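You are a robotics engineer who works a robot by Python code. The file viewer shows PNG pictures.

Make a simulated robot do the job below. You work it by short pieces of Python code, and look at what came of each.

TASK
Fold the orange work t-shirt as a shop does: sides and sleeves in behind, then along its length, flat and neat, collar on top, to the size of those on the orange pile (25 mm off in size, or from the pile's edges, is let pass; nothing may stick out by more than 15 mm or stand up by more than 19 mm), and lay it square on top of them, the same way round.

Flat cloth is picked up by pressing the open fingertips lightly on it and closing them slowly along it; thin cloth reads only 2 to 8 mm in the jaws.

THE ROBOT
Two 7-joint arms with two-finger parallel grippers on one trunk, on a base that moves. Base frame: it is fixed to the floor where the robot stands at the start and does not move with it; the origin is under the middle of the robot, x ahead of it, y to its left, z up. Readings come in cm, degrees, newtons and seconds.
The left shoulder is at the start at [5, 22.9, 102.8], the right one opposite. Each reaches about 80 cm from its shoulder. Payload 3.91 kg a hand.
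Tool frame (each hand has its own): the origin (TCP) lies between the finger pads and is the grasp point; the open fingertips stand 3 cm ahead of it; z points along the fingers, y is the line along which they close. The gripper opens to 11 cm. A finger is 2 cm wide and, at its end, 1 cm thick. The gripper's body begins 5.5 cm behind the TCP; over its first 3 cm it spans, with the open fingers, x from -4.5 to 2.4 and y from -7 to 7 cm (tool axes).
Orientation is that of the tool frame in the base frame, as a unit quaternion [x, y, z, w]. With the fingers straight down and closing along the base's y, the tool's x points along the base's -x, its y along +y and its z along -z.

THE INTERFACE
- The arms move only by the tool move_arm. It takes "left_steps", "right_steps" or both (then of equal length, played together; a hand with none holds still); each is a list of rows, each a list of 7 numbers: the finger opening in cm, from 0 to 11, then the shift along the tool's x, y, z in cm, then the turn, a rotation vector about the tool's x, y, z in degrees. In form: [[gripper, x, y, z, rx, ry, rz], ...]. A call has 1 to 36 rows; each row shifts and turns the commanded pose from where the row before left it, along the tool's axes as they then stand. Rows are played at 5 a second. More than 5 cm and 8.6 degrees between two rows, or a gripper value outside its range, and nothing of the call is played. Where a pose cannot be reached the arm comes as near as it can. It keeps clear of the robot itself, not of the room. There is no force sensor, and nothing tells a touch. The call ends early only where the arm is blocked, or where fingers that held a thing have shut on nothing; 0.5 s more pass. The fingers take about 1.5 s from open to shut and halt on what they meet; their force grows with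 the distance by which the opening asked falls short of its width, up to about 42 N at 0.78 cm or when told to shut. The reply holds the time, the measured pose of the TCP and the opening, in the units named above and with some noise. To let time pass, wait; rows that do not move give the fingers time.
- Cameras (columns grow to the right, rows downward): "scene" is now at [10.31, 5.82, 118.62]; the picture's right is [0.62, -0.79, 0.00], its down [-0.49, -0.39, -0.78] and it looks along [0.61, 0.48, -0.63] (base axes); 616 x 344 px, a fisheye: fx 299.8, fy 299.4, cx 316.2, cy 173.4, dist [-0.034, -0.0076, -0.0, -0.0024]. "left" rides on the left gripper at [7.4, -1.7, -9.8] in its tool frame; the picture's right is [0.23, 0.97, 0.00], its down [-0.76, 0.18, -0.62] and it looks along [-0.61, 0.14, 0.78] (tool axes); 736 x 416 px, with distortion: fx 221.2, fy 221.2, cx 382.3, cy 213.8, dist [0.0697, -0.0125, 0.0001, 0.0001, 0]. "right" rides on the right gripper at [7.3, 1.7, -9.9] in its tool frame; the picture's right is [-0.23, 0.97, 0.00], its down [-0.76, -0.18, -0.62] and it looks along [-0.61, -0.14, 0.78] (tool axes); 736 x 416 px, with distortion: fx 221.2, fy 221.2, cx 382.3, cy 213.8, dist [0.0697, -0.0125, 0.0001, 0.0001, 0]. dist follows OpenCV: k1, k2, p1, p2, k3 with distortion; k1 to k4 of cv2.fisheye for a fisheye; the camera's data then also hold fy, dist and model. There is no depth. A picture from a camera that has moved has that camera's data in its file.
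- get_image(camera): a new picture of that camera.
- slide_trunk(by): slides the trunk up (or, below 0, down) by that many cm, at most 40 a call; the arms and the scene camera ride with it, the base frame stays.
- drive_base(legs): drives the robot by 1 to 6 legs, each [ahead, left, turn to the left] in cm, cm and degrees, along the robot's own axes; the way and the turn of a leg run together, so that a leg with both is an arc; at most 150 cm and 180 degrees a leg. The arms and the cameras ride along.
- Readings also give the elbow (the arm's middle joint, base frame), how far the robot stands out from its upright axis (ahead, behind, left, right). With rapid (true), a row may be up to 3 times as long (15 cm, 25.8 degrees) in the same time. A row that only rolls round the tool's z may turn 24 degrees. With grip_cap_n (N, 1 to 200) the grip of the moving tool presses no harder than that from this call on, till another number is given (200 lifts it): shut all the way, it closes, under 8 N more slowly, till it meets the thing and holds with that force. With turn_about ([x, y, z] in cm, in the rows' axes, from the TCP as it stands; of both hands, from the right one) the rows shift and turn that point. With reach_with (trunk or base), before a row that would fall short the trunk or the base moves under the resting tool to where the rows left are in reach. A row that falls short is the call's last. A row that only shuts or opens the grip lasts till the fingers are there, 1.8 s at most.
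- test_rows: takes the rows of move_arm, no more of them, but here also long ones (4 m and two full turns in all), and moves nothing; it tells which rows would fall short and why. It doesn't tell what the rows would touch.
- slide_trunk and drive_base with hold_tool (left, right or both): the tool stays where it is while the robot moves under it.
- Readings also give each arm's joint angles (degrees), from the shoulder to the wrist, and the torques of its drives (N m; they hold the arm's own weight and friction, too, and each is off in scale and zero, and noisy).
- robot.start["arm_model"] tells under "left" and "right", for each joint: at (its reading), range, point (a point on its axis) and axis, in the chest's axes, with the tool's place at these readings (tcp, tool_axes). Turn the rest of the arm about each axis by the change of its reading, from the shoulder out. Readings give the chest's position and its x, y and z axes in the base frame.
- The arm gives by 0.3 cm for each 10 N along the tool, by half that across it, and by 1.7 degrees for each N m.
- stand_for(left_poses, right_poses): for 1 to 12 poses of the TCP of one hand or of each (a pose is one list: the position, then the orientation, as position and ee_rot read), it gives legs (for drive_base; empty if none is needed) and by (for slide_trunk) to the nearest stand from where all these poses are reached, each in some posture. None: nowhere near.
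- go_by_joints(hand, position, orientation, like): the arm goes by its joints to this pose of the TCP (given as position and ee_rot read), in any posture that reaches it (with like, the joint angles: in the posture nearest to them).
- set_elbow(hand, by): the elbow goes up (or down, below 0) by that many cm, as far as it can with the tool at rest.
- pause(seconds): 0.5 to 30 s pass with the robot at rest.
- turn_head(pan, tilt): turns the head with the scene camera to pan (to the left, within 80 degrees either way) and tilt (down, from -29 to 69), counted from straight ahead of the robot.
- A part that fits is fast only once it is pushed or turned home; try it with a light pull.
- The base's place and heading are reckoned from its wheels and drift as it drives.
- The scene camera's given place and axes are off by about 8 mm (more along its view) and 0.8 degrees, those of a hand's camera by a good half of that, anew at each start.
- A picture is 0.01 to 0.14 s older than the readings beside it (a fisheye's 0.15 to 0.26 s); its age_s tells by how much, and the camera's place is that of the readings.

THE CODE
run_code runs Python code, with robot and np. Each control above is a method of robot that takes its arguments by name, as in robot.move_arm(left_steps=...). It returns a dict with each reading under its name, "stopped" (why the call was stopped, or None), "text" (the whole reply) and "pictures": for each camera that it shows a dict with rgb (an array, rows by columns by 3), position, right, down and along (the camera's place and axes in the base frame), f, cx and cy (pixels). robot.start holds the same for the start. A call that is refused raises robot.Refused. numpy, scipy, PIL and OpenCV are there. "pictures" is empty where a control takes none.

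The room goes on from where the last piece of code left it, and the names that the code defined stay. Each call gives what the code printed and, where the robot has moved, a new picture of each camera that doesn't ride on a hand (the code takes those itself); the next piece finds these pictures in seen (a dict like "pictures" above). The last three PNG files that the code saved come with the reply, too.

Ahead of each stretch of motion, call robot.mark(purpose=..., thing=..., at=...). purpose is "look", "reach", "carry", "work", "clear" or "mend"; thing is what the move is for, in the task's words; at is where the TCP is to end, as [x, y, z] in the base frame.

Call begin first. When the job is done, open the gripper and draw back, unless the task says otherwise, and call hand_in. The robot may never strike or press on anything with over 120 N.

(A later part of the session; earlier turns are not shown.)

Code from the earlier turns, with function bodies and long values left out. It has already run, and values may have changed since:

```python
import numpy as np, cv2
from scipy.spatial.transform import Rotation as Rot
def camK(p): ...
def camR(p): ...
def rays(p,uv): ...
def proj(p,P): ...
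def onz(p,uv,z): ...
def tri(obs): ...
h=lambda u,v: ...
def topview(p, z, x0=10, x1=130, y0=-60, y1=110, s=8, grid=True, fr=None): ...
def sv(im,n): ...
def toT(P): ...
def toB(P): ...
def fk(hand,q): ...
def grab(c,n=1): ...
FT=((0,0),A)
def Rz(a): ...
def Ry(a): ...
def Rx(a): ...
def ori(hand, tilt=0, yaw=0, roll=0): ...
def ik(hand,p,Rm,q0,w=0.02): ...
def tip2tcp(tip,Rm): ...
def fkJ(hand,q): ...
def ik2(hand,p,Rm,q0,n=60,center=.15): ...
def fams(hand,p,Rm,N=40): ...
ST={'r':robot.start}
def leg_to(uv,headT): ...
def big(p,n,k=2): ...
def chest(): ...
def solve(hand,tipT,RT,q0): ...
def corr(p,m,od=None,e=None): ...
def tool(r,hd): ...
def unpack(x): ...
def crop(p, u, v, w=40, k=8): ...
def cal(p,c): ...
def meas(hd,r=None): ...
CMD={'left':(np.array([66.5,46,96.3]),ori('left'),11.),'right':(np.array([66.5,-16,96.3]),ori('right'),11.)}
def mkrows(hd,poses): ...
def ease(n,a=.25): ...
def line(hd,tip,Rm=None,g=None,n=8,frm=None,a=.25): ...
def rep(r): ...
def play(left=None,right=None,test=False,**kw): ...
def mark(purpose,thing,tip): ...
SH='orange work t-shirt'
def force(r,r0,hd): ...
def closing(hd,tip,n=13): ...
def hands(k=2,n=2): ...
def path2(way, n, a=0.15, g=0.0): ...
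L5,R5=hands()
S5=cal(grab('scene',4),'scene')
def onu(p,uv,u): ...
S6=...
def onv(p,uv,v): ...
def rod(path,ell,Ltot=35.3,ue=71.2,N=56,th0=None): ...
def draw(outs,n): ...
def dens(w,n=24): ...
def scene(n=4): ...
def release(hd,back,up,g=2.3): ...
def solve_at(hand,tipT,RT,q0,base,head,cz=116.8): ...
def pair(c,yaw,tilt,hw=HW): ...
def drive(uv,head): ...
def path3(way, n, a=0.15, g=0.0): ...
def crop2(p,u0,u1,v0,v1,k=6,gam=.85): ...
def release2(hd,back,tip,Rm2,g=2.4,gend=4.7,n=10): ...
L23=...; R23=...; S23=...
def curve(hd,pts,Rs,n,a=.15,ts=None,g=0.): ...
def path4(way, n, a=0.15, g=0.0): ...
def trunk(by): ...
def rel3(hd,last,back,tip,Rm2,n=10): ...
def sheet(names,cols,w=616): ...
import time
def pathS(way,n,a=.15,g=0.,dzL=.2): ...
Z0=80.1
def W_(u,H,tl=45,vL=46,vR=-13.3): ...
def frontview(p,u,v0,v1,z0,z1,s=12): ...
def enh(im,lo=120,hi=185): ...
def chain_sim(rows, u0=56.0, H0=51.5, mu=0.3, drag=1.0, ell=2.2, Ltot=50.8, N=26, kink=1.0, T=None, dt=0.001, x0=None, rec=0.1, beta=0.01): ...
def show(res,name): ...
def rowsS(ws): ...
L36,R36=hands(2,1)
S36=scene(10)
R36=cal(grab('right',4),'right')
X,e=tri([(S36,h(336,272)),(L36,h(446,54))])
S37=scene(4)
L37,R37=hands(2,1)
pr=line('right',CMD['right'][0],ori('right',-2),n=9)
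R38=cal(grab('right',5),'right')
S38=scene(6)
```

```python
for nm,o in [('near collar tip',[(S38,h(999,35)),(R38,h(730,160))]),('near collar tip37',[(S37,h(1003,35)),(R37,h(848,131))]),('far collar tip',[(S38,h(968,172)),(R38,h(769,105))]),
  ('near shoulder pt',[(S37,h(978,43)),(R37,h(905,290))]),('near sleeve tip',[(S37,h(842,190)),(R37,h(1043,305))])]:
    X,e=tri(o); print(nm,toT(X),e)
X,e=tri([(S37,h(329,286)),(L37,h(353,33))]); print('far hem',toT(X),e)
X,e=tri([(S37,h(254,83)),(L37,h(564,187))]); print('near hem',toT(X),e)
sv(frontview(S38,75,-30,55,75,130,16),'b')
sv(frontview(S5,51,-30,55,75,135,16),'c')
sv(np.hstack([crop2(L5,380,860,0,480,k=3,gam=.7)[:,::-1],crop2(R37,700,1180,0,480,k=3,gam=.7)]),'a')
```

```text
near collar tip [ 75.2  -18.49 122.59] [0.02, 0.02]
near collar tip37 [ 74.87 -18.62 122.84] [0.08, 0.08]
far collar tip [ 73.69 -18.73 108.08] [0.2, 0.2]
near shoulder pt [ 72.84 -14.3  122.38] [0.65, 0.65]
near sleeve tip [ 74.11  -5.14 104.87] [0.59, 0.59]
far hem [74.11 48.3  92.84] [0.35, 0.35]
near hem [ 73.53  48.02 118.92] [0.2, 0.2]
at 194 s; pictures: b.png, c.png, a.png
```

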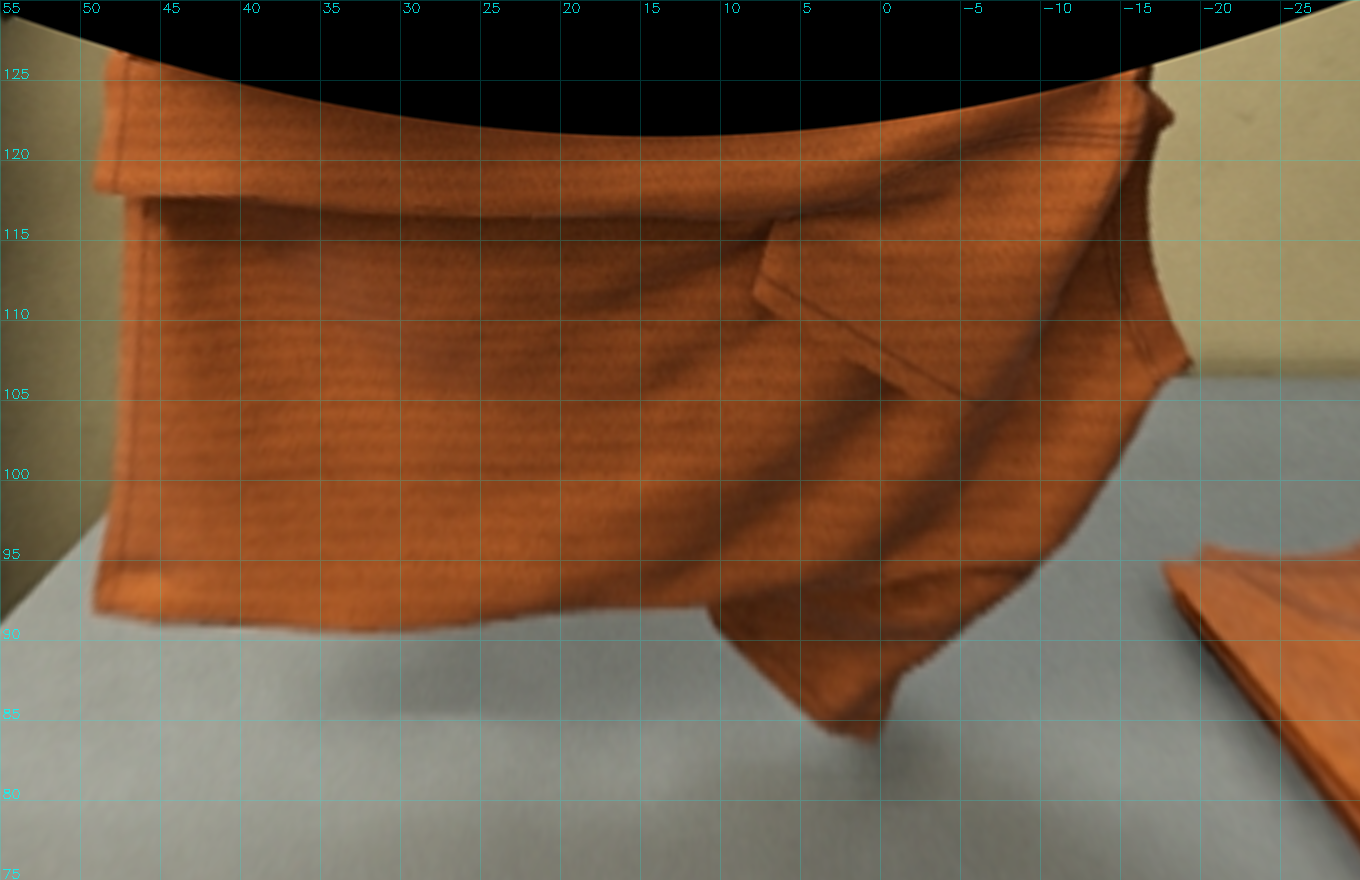

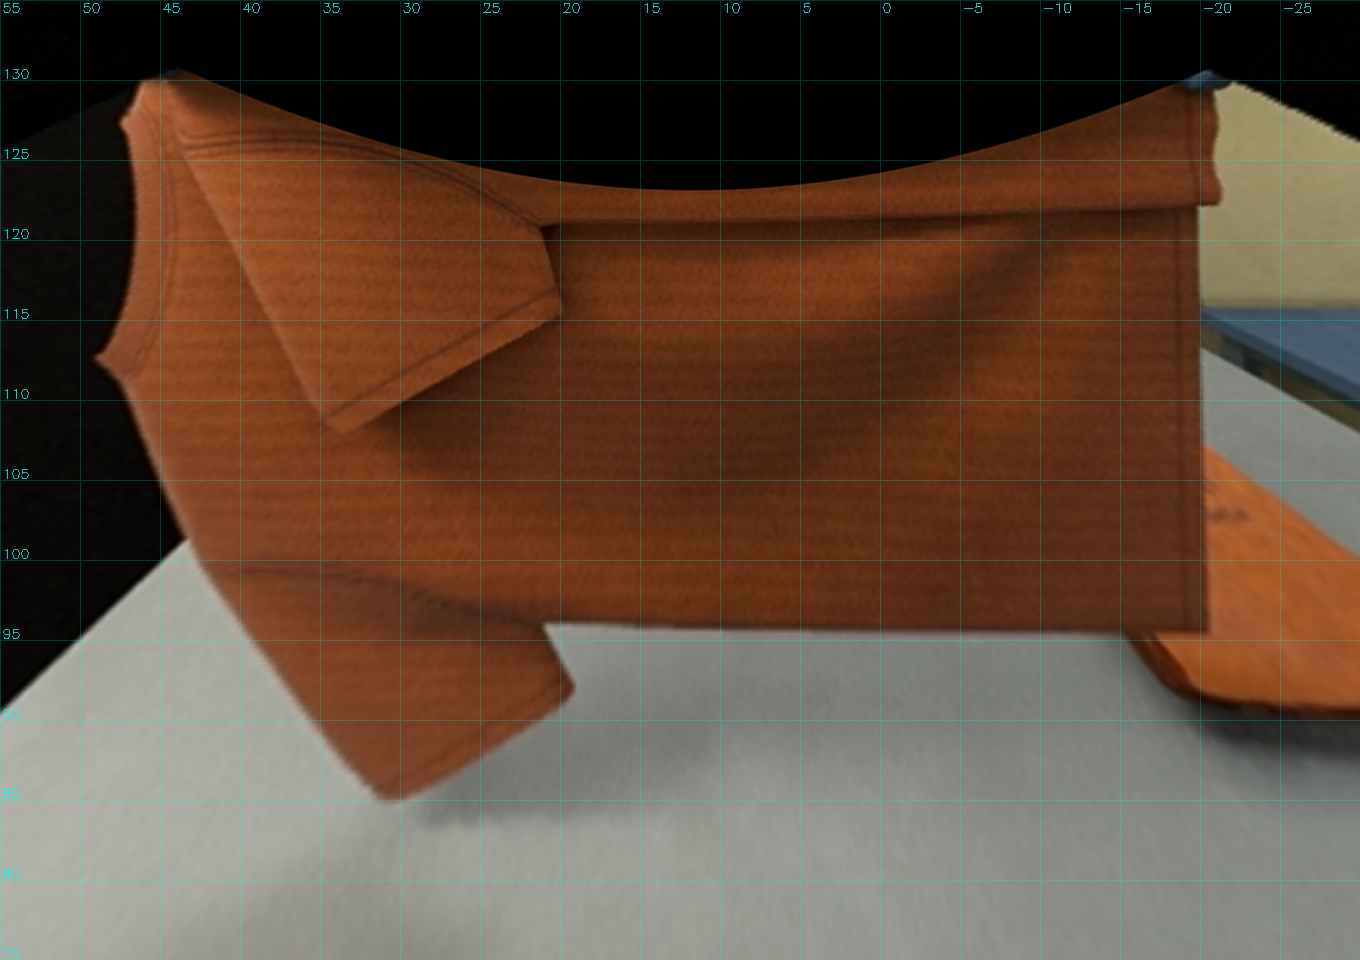

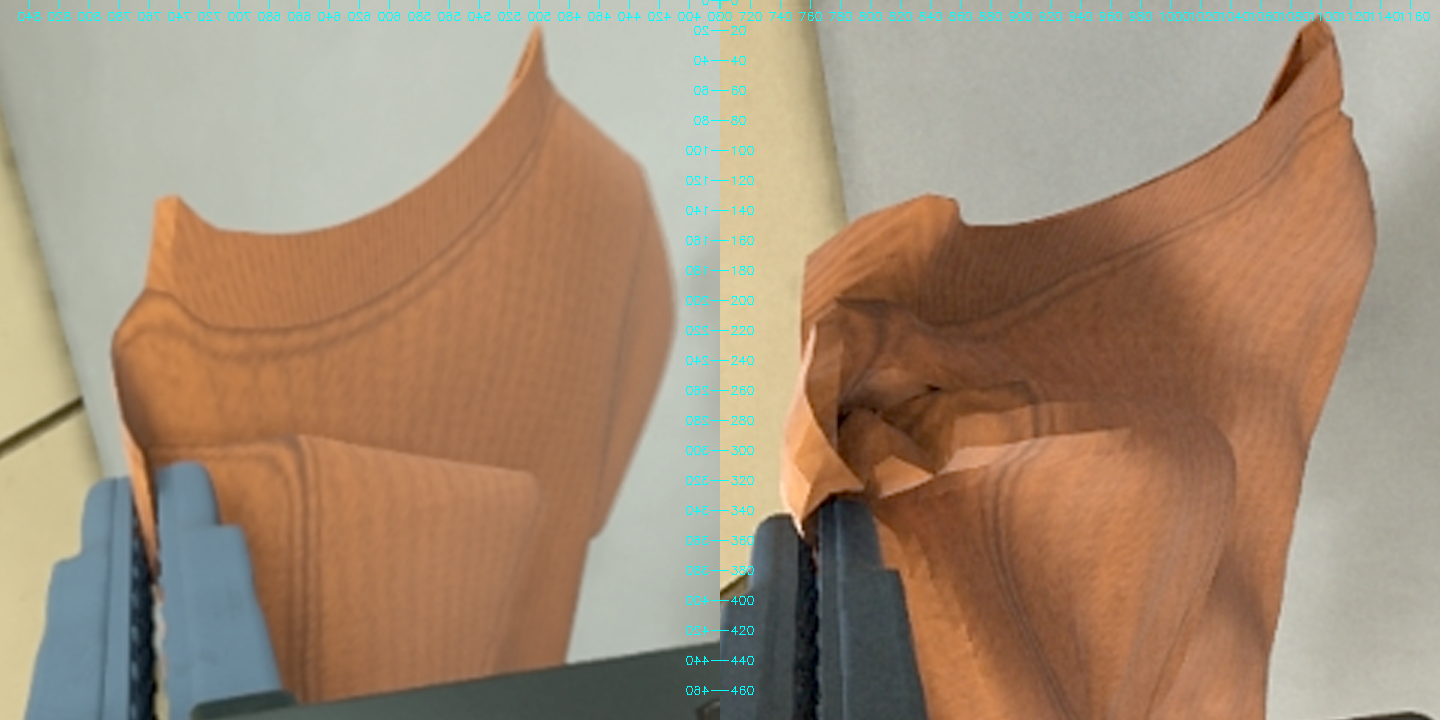

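```python
vL,vR=46.25,-13.65
pl=line('left',[47,vL,Z0+51+.2],ori('left',55),n=18,a=.35); pr=line('right',[47,vR,Z0+51-.2],ori('right',55),n=18,a=.35)
play(pl,pr,test=True)
for hd,v in (('left',vL),('right',vR)):
    q=ST['r']['left_joint angles']
    for u,H,tl in [(31.7,51,55),(31.7,39.5,52),(45,39.5,48),(63,38.3,45),(77.5,29,50),(65,14,45),(49.5,1.7,45)]:
        o=solve_at(hd,np.array([u,v,Z0+H]),ori(hd,tl),q,(1.5,14.95),0.2,120); q=o[0]
        print('  ',hd,u,H,np.round(o[0]).astype(int),np.round(o[1],2),np.round(o[2]))
```

```text
every row is in reach
   left 31.7 51 [ 133   84  -59  137  103 -104  -36] 0.0 7.0
   left 31.7 39.5 [108 108 -54 144  98 -82 -41] 7.57 0.0
   left 45 39.5 [ 98  81 -63 134  77 -84 -39] 0.0 10.0
   left 63 38.3 [ 97  56 -74  95  68 -76 -52] 0.0 39.0
   left 77.5 29 [ 87  37 -77  59  62 -52 -63] 0.0 57.0
   left 65 14 [ 69  56 -80  93  45 -50 -39] 0.0 51.0
   left 49.5 1.7 [ 43  69 -81 114   9 -46 -10] 0.0 30.0
   right 31.7 51 [ 138   79  -63  138  104 -104  -29] 0.0 6.0
   right 31.7 39.5 [112 100 -54 144  98 -88 -32] 9.04 0.0
   right 45 39.5 [103  77 -69 135  76 -86 -33] 0.0 9.0
   right 63 38.3 [101  55 -79  97  68 -75 -47] 0.0 40.0
   right 77.5 29 [ 89  36 -81  62  61 -53 -58] 0.0 59.0
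   right 65 14 [ 72  54 -83  94  42 -52 -34] 0.0 50.0
   right 49.5 1.7 [ 46  66 -84 115   7 -50  -7] 0.0 29.0
at 194 s; pictures: scene
```

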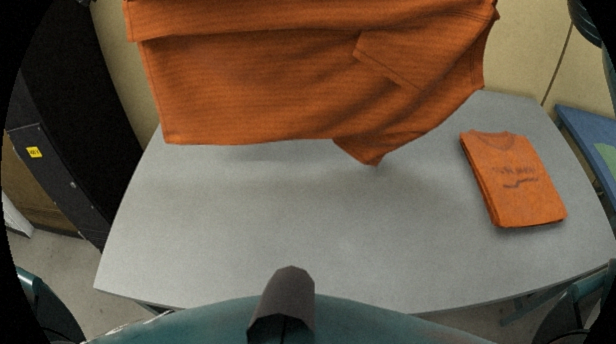

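```python
for hd,v in (('left',vL),('right',vR)):
    q=ST['r']['left_joint angles']
    for u,H,tl in [(32.5,50.5,50),(32.5,50.5,42),(32.5,45,36),(32.5,41,30),(33,40,25),(36,39.5,30),(45,39.5,38)]:
        o=solve_at(hd,np.array([u,v,Z0+H]),ori(hd,tl),q,(1.5,14.95),0.2,120); q=o[0]
        print('  ',hd,u,H,tl,np.round(o[0]).astype(int),np.round(o[1],2),np.round(o[2]))
print({k:v for k,v in ST['r'].items() if 'stands' in k or 'out' in k or 'reach' in k})
```

```text
left 32.5 50.5 50 [ 136   82  -65  134  104 -105  -36] 0.0 10.0
   left 32.5 50.5 42 [ 140   78  -72  128  108 -109  -36] 0.0 6.0
   left 32.5 45 36 [ 132   82  -71  134  109 -107  -36] 0.0 8.0
   left 32.5 41 30 [ 126   84  -72  136  108 -106  -36] 0.0 8.0
   left 33 40 25 [ 127   82  -77  134  109 -106  -36] 0.0 9.0
   left 36 39.5 30 [ 124   82  -78  134  101 -101  -38] 0.0 10.0
   left 45 39.5 38 [117  77 -82 126  86 -89 -41] 0.0 18.0
   right 32.5 50.5 50 [ 139   77  -68  135  105 -105  -30] 0.0 9.0
   right 32.5 50.5 42 [ 143   74  -74  129  110 -108  -30] 0.0 7.0
   right 32.5 45 36 [ 137   78  -75  135  110 -106  -29] 0.0 9.0
   right 32.5 41 30 [ 132   80  -77  138  110 -104  -29] 0.0 6.0
   right 33 40 25 [ 132   78  -82  135  110 -105  -30] 0.0 9.0
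   right 36 39.5 30 [ 128   78  -83  135  103 -100  -31] 0.0 9.0
   right 45 39.5 38 [121  73 -86 127  86 -89 -35] 0.0 17.0
{"right joints allow a turn about the tool's z of": [260.0, -80.0], 'stands out': [64.0, 30.0, 54.0, 39.0]}
at 194 s; pictures: none, as the robot has not moved
```

```python
pl=line('left',[48,vL,Z0+50.7+.2],ori('left',44),n=18,a=.35); pr=line('right',[48,vR,Z0+50.7-.2],ori('right',44),n=18,a=.35)
t=play(pl,pr,test=True)
if 'every row' in t['text']:
    mark('mend',SH,[32.7,vR,Z0+50.5])
    r=play(pl,pr)
    r=drive((1.5,14.95),0.0)
    S39=scene(3); big(S39,'s',2); L39,R39=hands(2,1)
    print(CMD['left'][0],CMD['right'][0])
```

```text
every row is in reach
t 197.5 stopped None chest z 120.03
  left tip [ 48.01  46.43 130.75] err [ 0.01  0.18 -0.25] rot [ 0.2 -0.3 -0.2] g 0.27 q [154, 79, -86, 129, 108, -105, -38] tq [4.11, -8.12, 2.76, -4.85, -0.61, 0.4, 0.01]
  right tip [ 48.06 -13.52 129.62] err [ 0.06  0.13 -0.98] rot [-0.4 -1.6  0.5] g 0.23 q [152, 77, -84, 134, 108, -104, -31] tq [3.6, -6.45, 1.95, -4.66, -0.83, 0.13, 0.07]
leg [-15.3   0.3  -0.2]
base [  1.34  15.17 120.03] 0.0
t 198.8 stopped None chest z 120.04
  left tip [ 32.58  46.45 130.86] err [-0.01  0.16 -0.14] rot [ 0.1 -0.5 -0.2] g 0.27 q [154, 79, -86, 129, 108, -105, -38] tq [3.89, -8.51, 2.61, -4.95, -0.62, 0.42, -0.02]
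  right tip [ 32.32 -13.47 129.74] err [ 0.03  0.14 -0.86] rot [-0.4 -1.8  0.4] g 0.23 q [152, 77, -84, 134, 108, -103, -31] tq [2.76, -5.77, 1.5, -4.61, -0.93, 0.21, 0.07]
[ 32.59  46.29 131.  ] [ 32.3  -13.61 130.6 ]
at 200 s; pictures: scene, s.png, l.png, r.png
```

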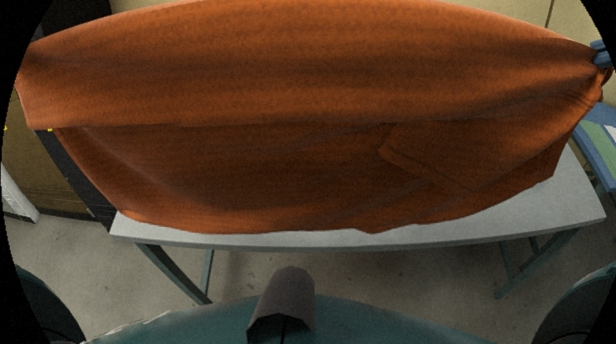

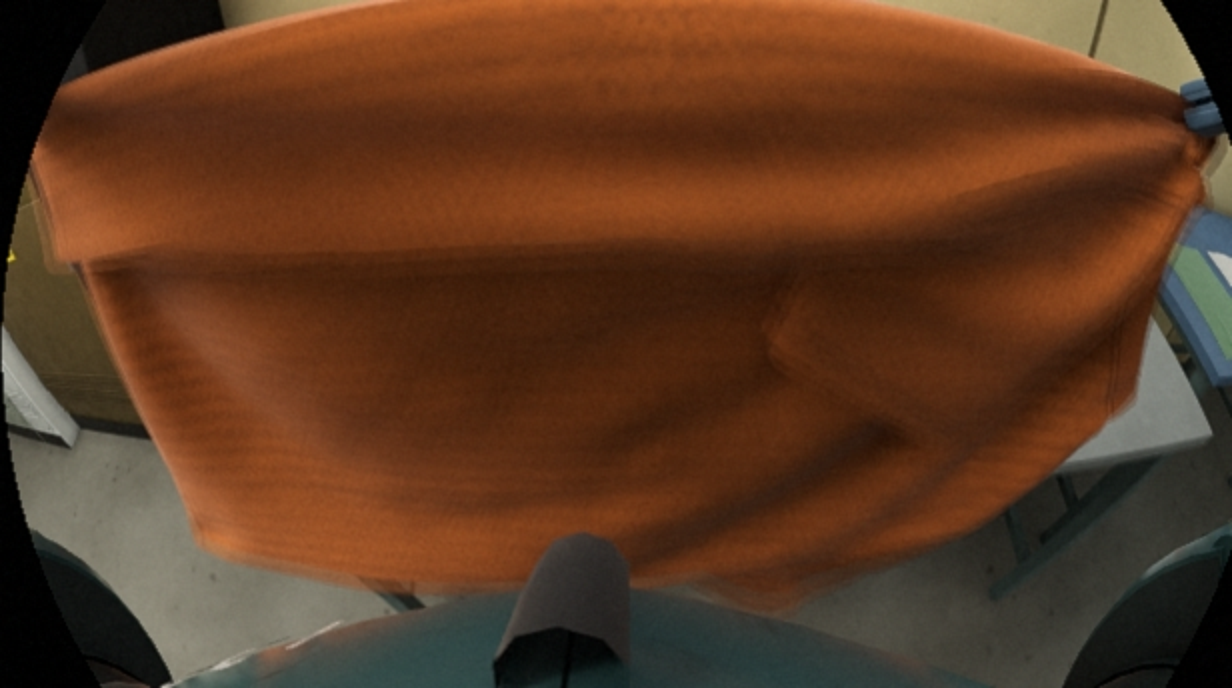

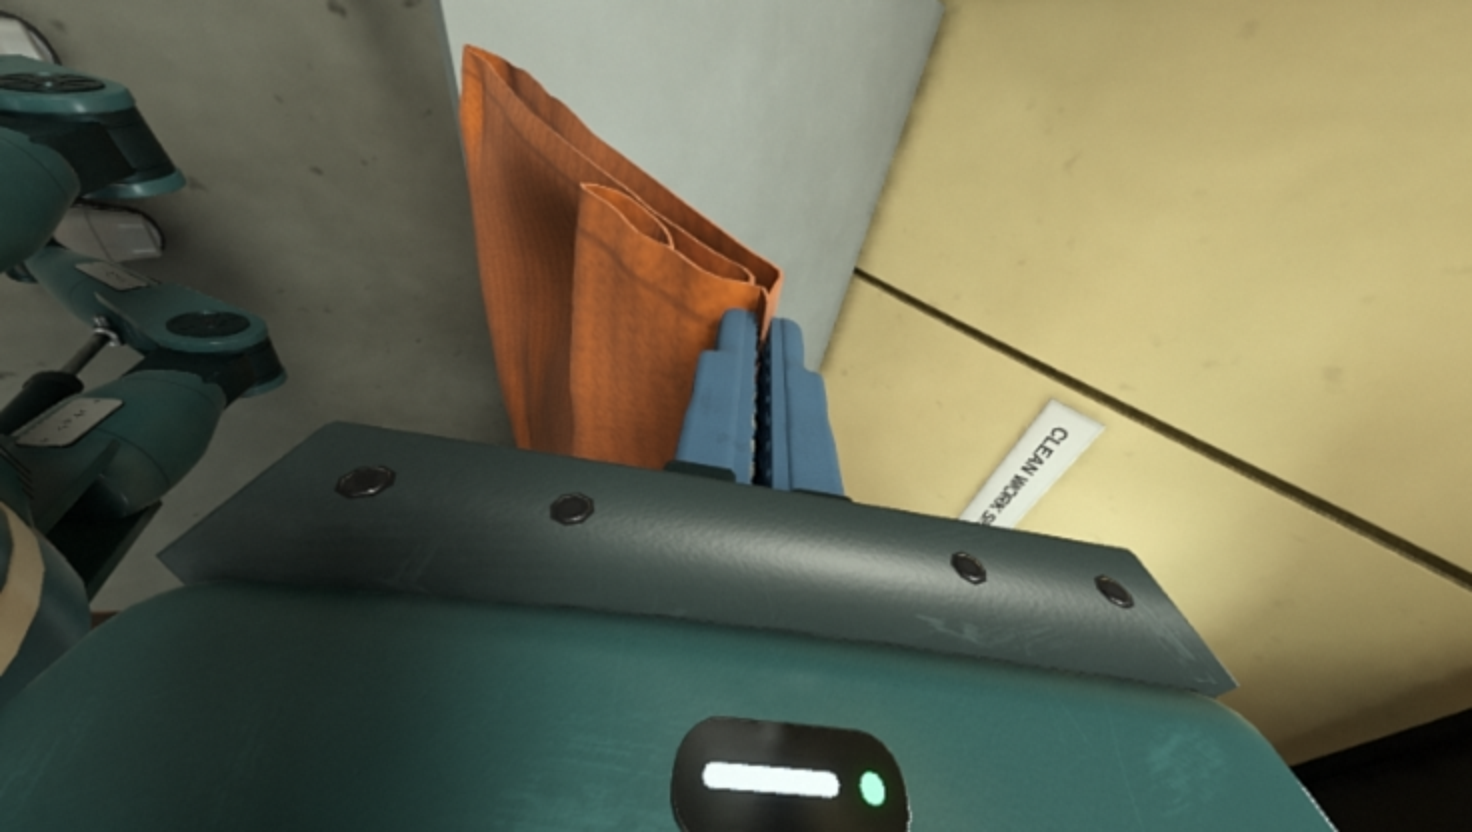

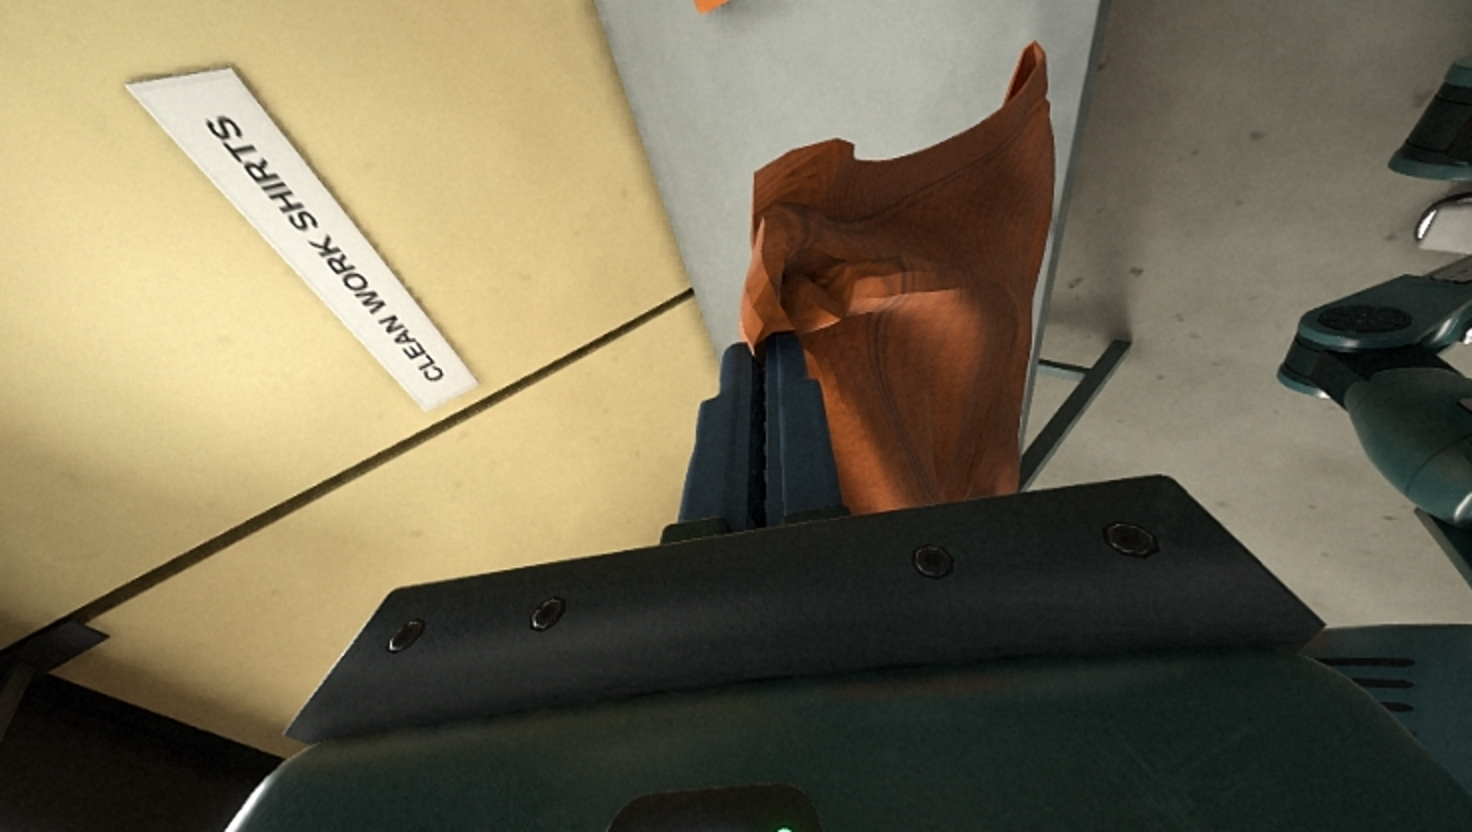

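```python
r=robot.pause(seconds=2.5); ST['r']=r
t,Rm=meas('right',r); CMD['right']=(t+[-.05,-.15,.15],Rot.from_rotvec(np.radians([.2,.4,-.3])).as_matrix()@Rm,0.)
rep(r)
for i in range(8):
    p=cal(grab('left',1),'left'); im=p['rgb'].astype(int); m=(im[...,0]-im[...,2]>70)&(im[...,0]-im[...,1]>45); ys,xs=np.nonzero(m); k=ys.argmin(); print(2*xs[k],2*ys[k],end=' | ')
    time.sleep(.1)
S39=scene(1); big(S39,'s',2)
```

```text
t 205.6 stopped None chest z 120.03
  left tip [ 32.87  46.45 130.76] err [ 0.27  0.16 -0.24] rot [ 0.1 -0.3 -0.2] g 0.27 q [154, 79, -86, 129, 108, -105, -38] tq [4.29, -7.71, 2.88, -4.61, -0.6, 0.4, 0.0]
  right tip [ 32.63 -13.48 129.62] err [ 0.05  0.15 -0.15] rot [-0.2 -0.4  0.3] g 0.23 q [152, 77, -84, 134, 108, -103, -31] tq [2.99, -6.1, 1.98, -4.31, -0.87, 0.17, 0.09]
366 22 | 364 22 | 366 22 | 366 22 | 366 22 | 366 22 | 366 22 | 366 22 |
at 206 s; pictures: scene, s.png
```

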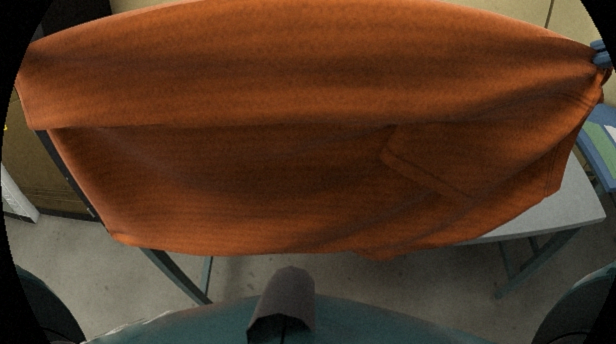

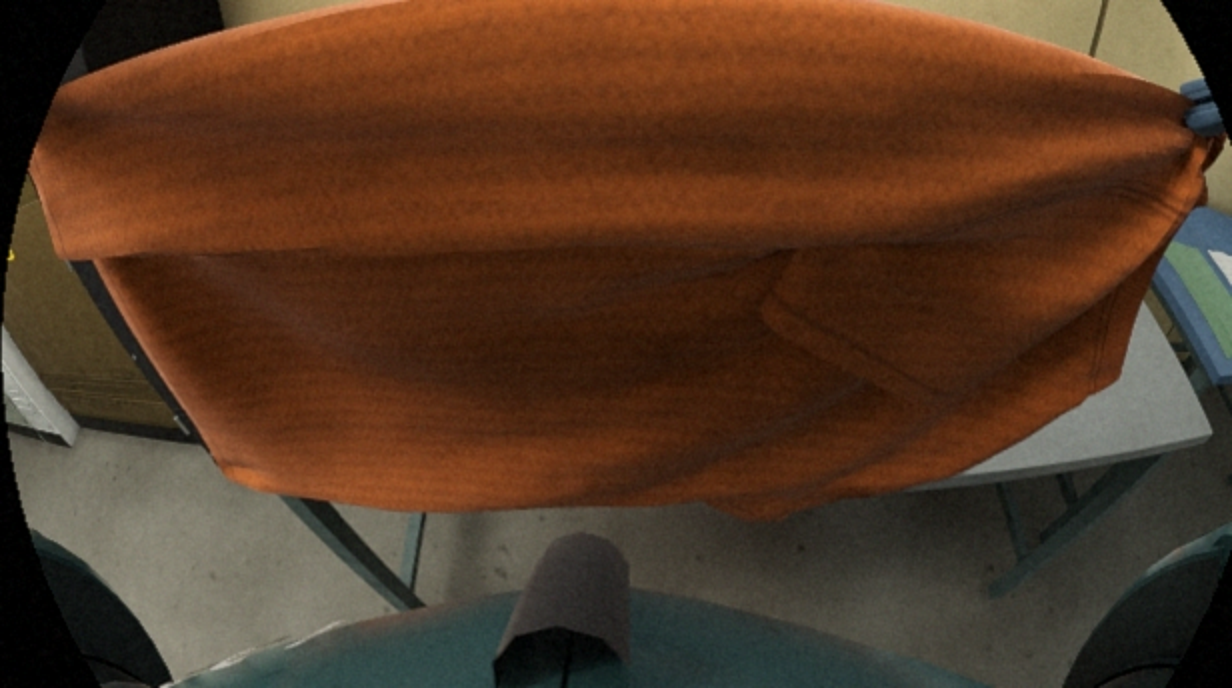

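```python
vL,vR=46.3,-13.65
tl0,tr0=CMD['left'][0],CMD['right'][0]
way=[[tl0[0],tr0[0],tl0[1],tr0[1],(tl0[2]+tr0[2])/2,44.5],W_(32.6,46,36,vL,vR),W_(33.3,40.5,24,vL,vR),W_(36,35.5,17,vL,vR),W_(40.5,32,17,vL,vR),W_(48,30.6,24,vL,vR),W_(62,30.4,38,vL,vR),W_(78,30,48,vL,vR)]
pl,pr=pathS(way,34,a=.22)
# blend out the small start offsets
for hd,p,d in (('left',pl,.2),('right',pr,-.2)):
    off=CMD[hd][0][2]-(way[0][4]+d)
    for i in range(8): p[i]=(p[i][0]+[0,0,off*(1-(i+1)/8)],p[i][1],0.)
t=play(pl,pr,test=True)
if 'every row' in t['text']:
    mark('work',SH,pr[-1][0]); r=play(pl,pr)
    S40=scene(4); big(S40,'s',2); L40,R40=hands(2,1)
```

```text
every row is in reach
t 212.9 stopped None chest z 120.04
  left tip [ 78.41  46.3  110.32] err [ 0.41 -0.    0.02] rot [ 0.  -0.4 -0.3] g 0.27 q [102, 34, -104, 54, 83, -44, -64] tq [18.53, -1.52, 5.24, -2.52, -0.36, 0.73, 0.05]
  right tip [ 78.15 -13.28 110.11] err [0.15 0.37 0.21] rot [-0.2 -0.3  0.3] g 0.23 q [102, 33, -104, 57, 79, -45, -58] tq [16.49, 0.22, 5.09, -2.15, -0.45, 0.45, 0.02]
at 214 s; pictures: scene, s.png, l.png, r.png
```

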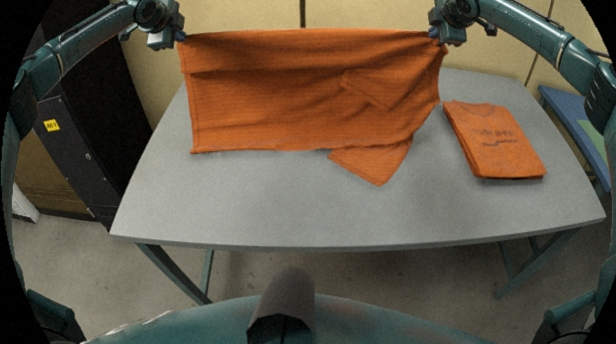

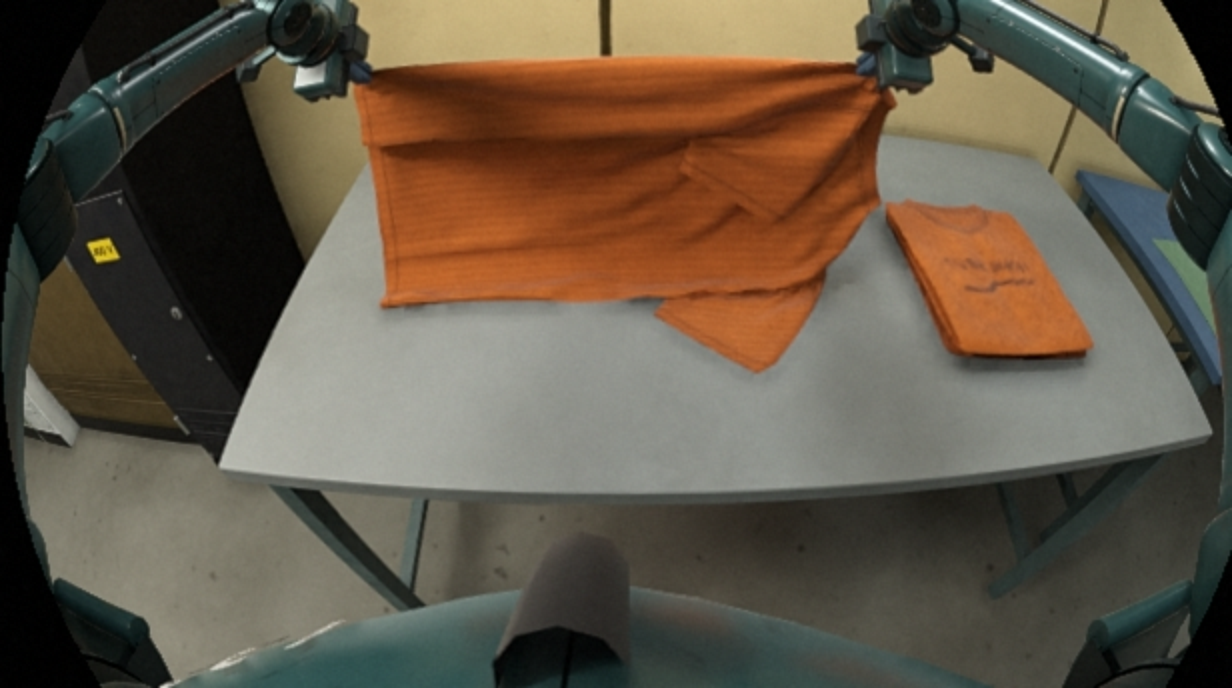

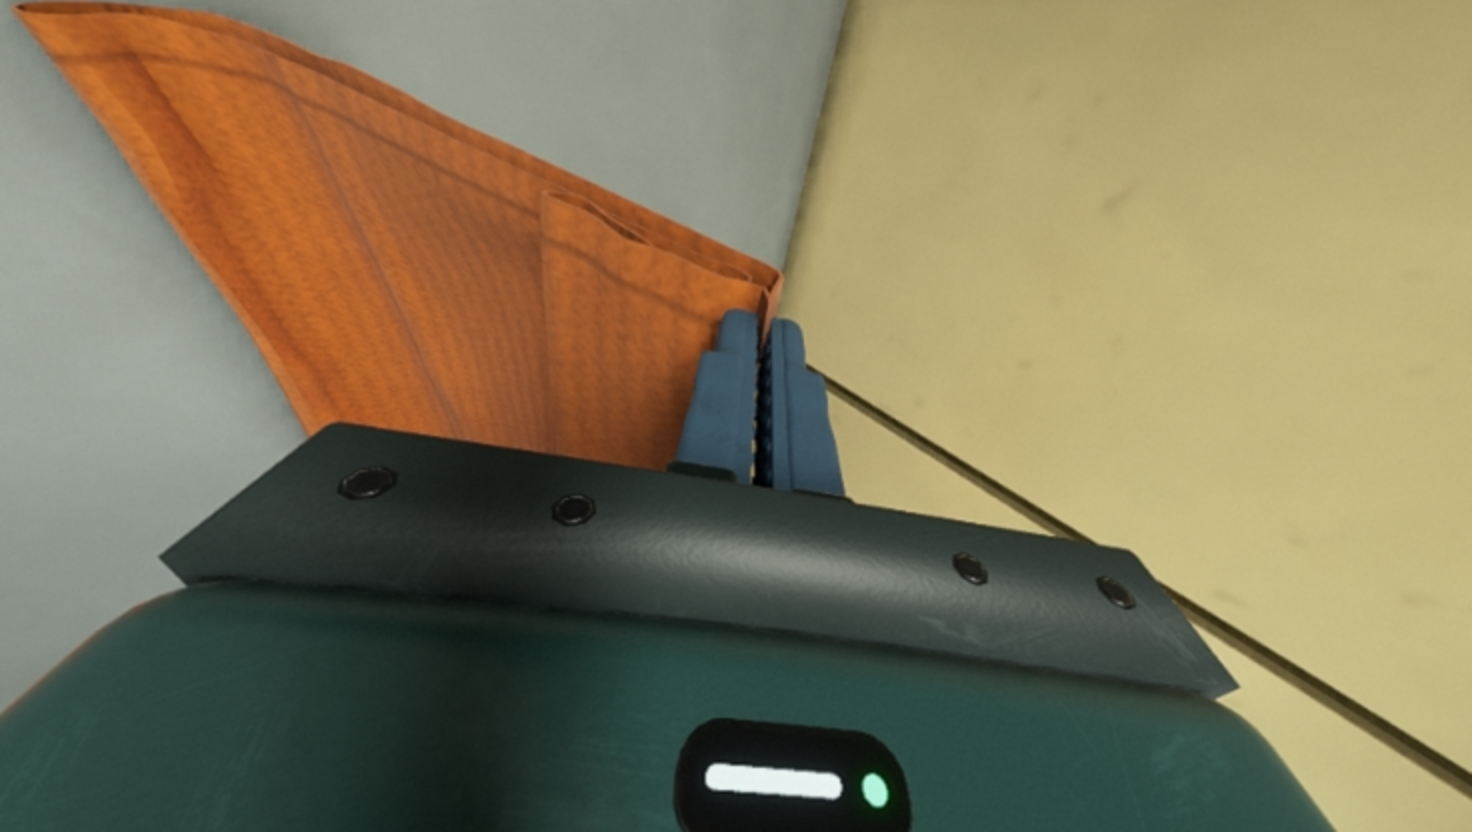

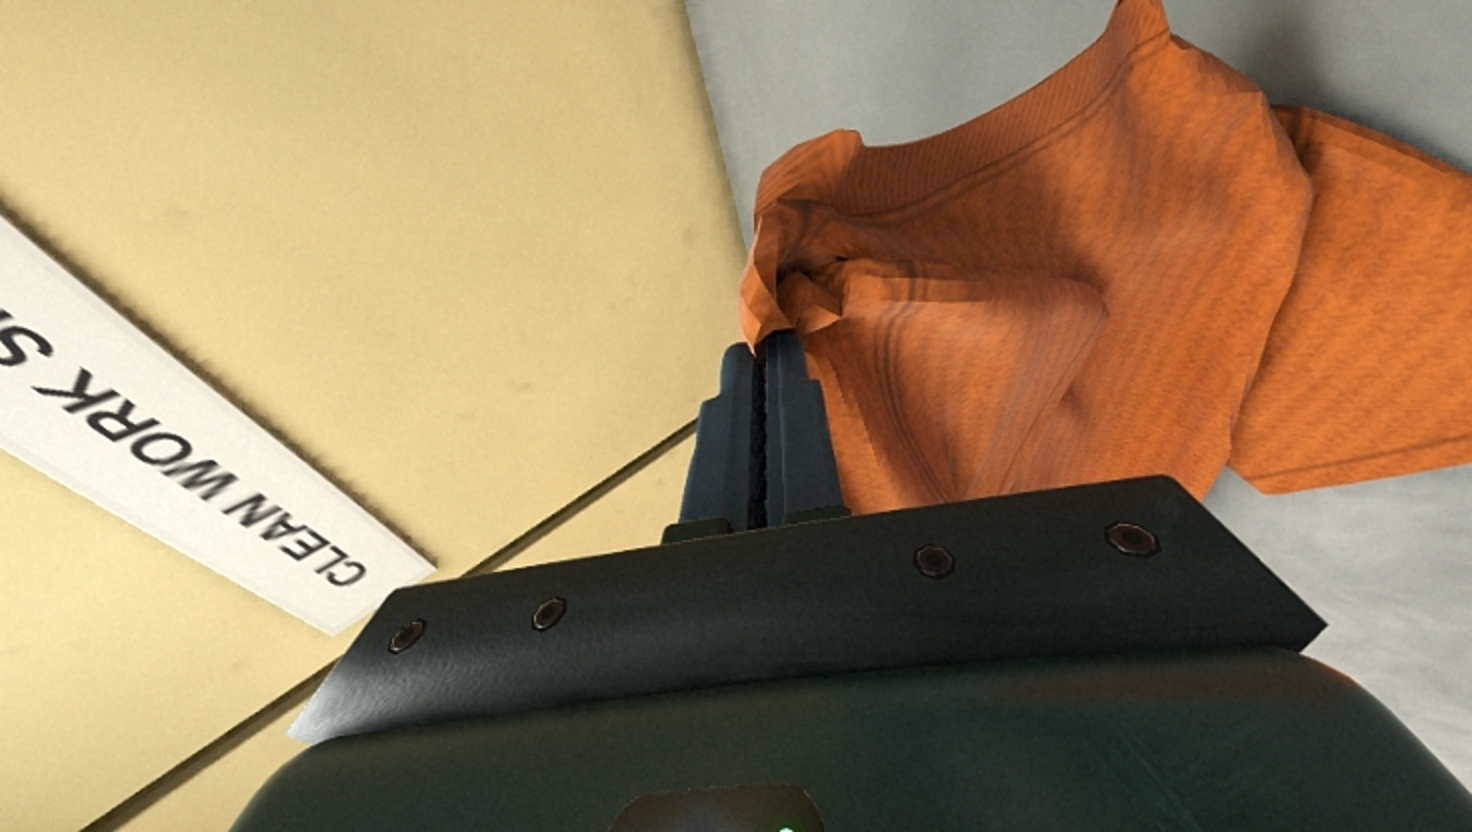

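```python
S40=scene(10); R40=cal(grab('right',4),'right'); L40=cal(grab('left',4),'left')
sv(np.vstack([topview(S40,80.4,45,90,-30,60,s=15,fr=FT),topview(S6,80.4,45,90,-30,60,s=15,fr=FT)]),'a')
sv(topview(R40,80.4,50,85,-25,20,s=25,fr=FT),'b')
sv(crop2(R40,1060,1472,0,520,k=4,gam=.8),'c')
X,e=tri([(S40,h(381,307)),(L40,h(17,8))]); print('far hem',toT(X),e, toT(onz(L40,[h(17,8)],80.4)))
X,e=tri([(S40,h(827,269)),(R40,h(1262,96))]); print('step',toT(X),e)
X,e=tri([(S40,h(879,202)),(R40,h(1148,-8))]); print('ctip',toT(X),e)
X,e=tri([(S40,h(656,314)),(R40,h(1267,493))]); print('sleeve corner',toT(X),e)
```

```text
far hem [67.63 47.9  80.75] [0.36, 0.36] [[67.84 47.56 80.4 ]]
step [ 73.44 -13.18  81.41] [0.3, 0.3]
ctip [ 75.84 -18.97  91.76] [0.08, 0.08]
sleeve corner [65.53 10.98 80.41] [0.2, 0.2]
at 214 s; pictures: a.png, b.png, c.png
```

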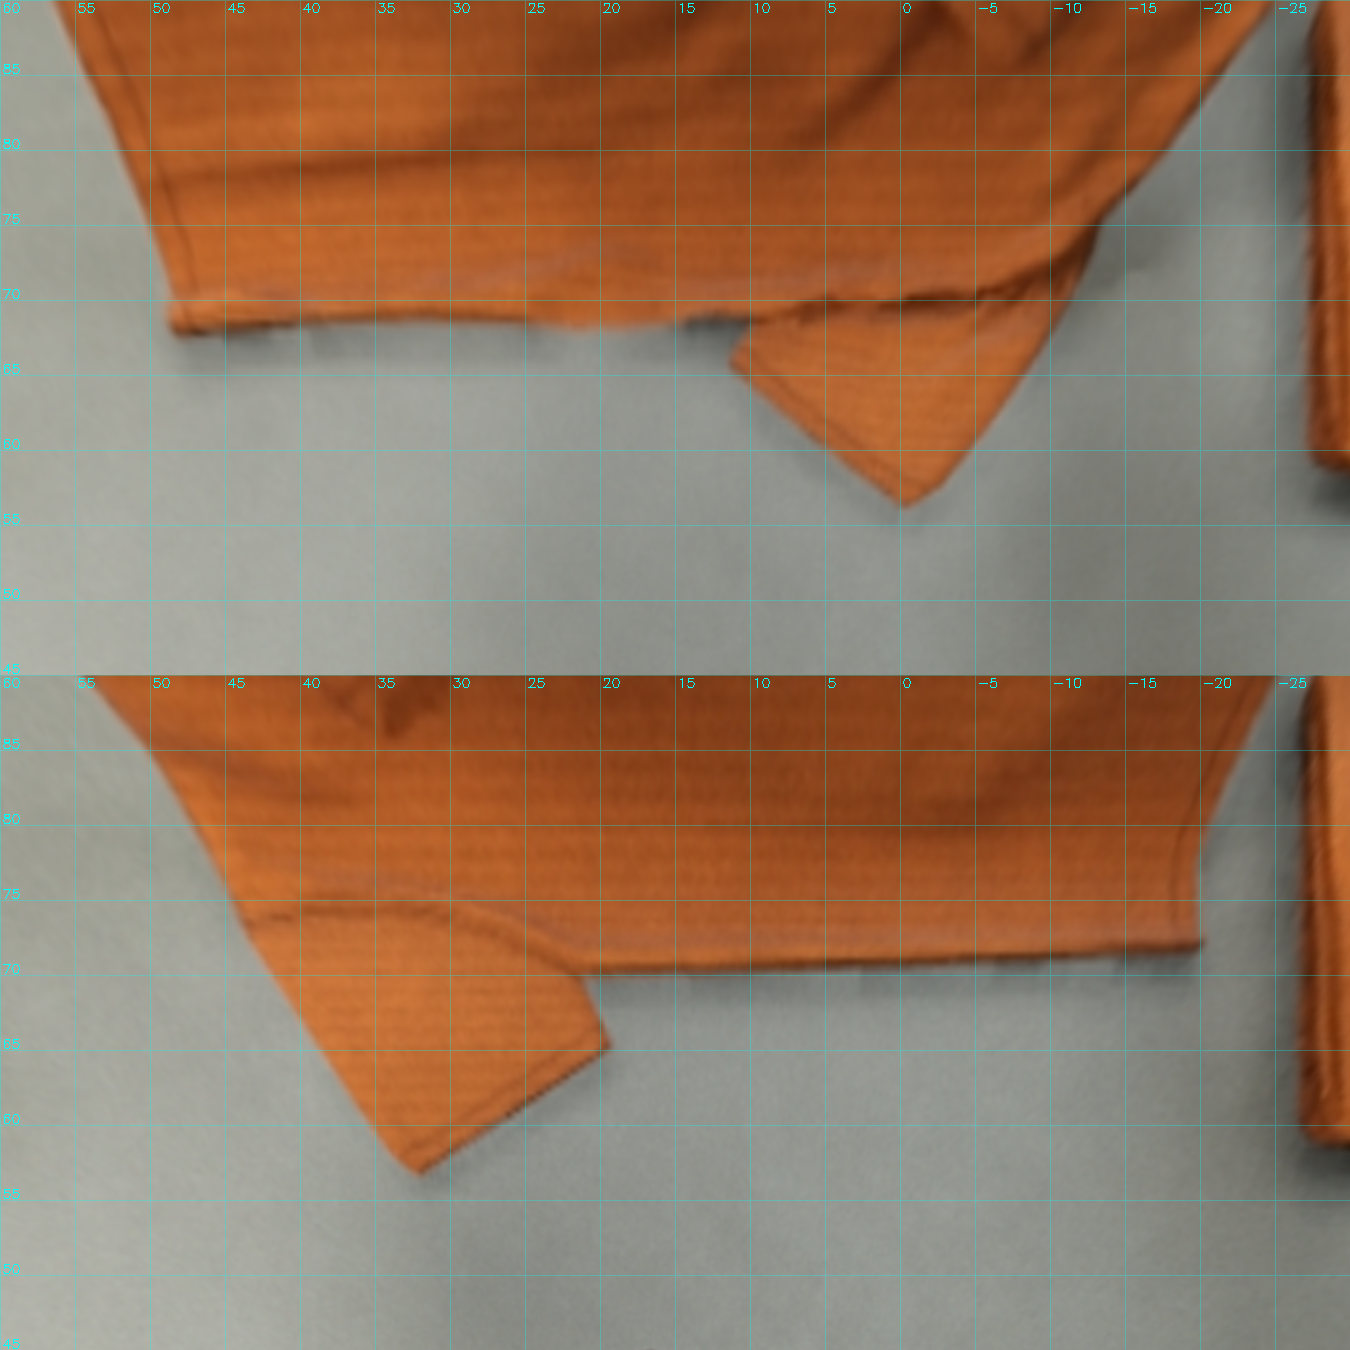

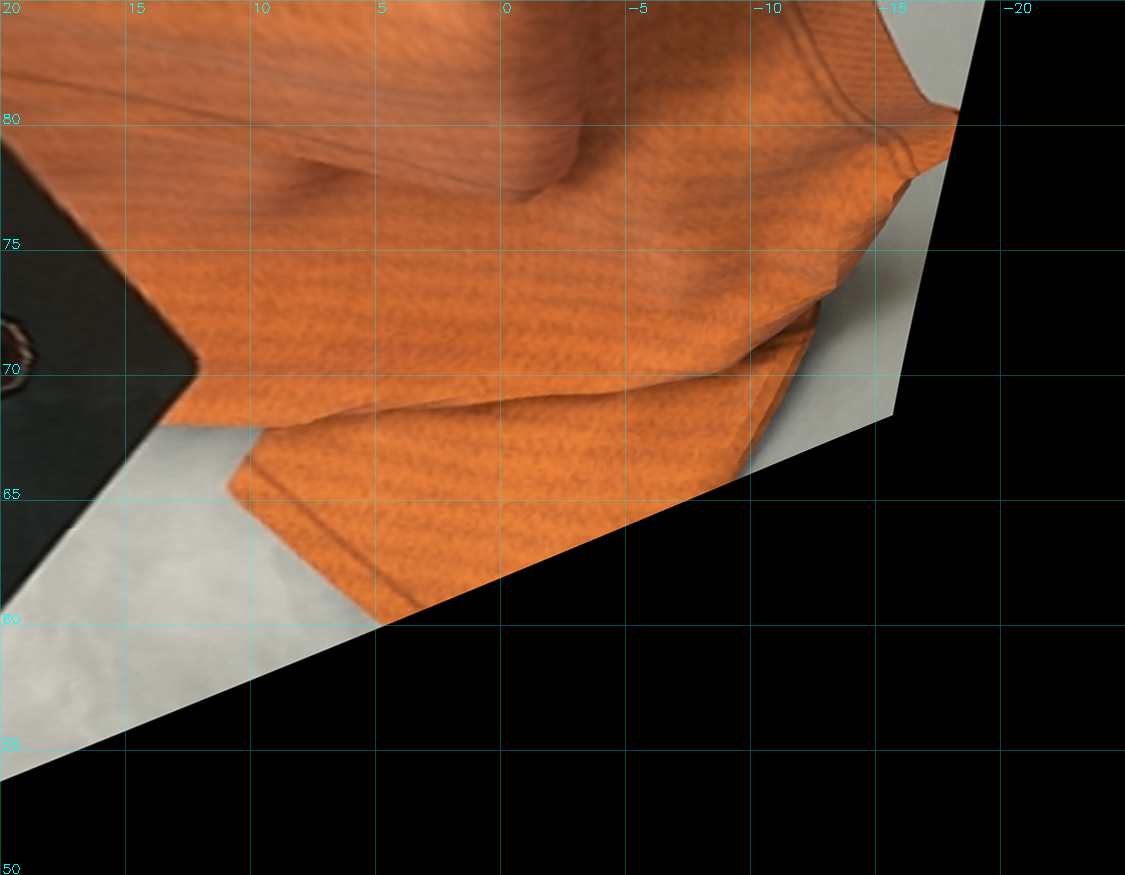

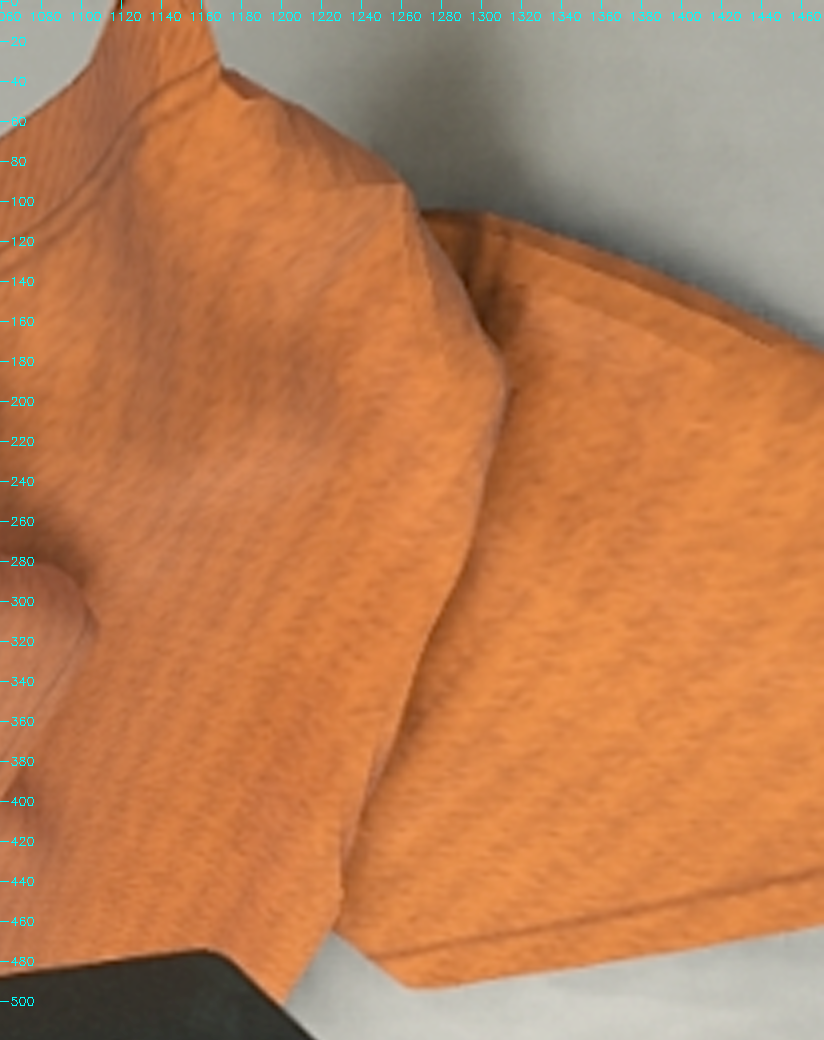

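```python
big(L23,'l',2); big(R23,'r',2); sv(crop2(S23,460,780,270,560,k=7,gam=.8),'s')
```

```text
at 214 s; pictures: l.png, r.png, s.png
```

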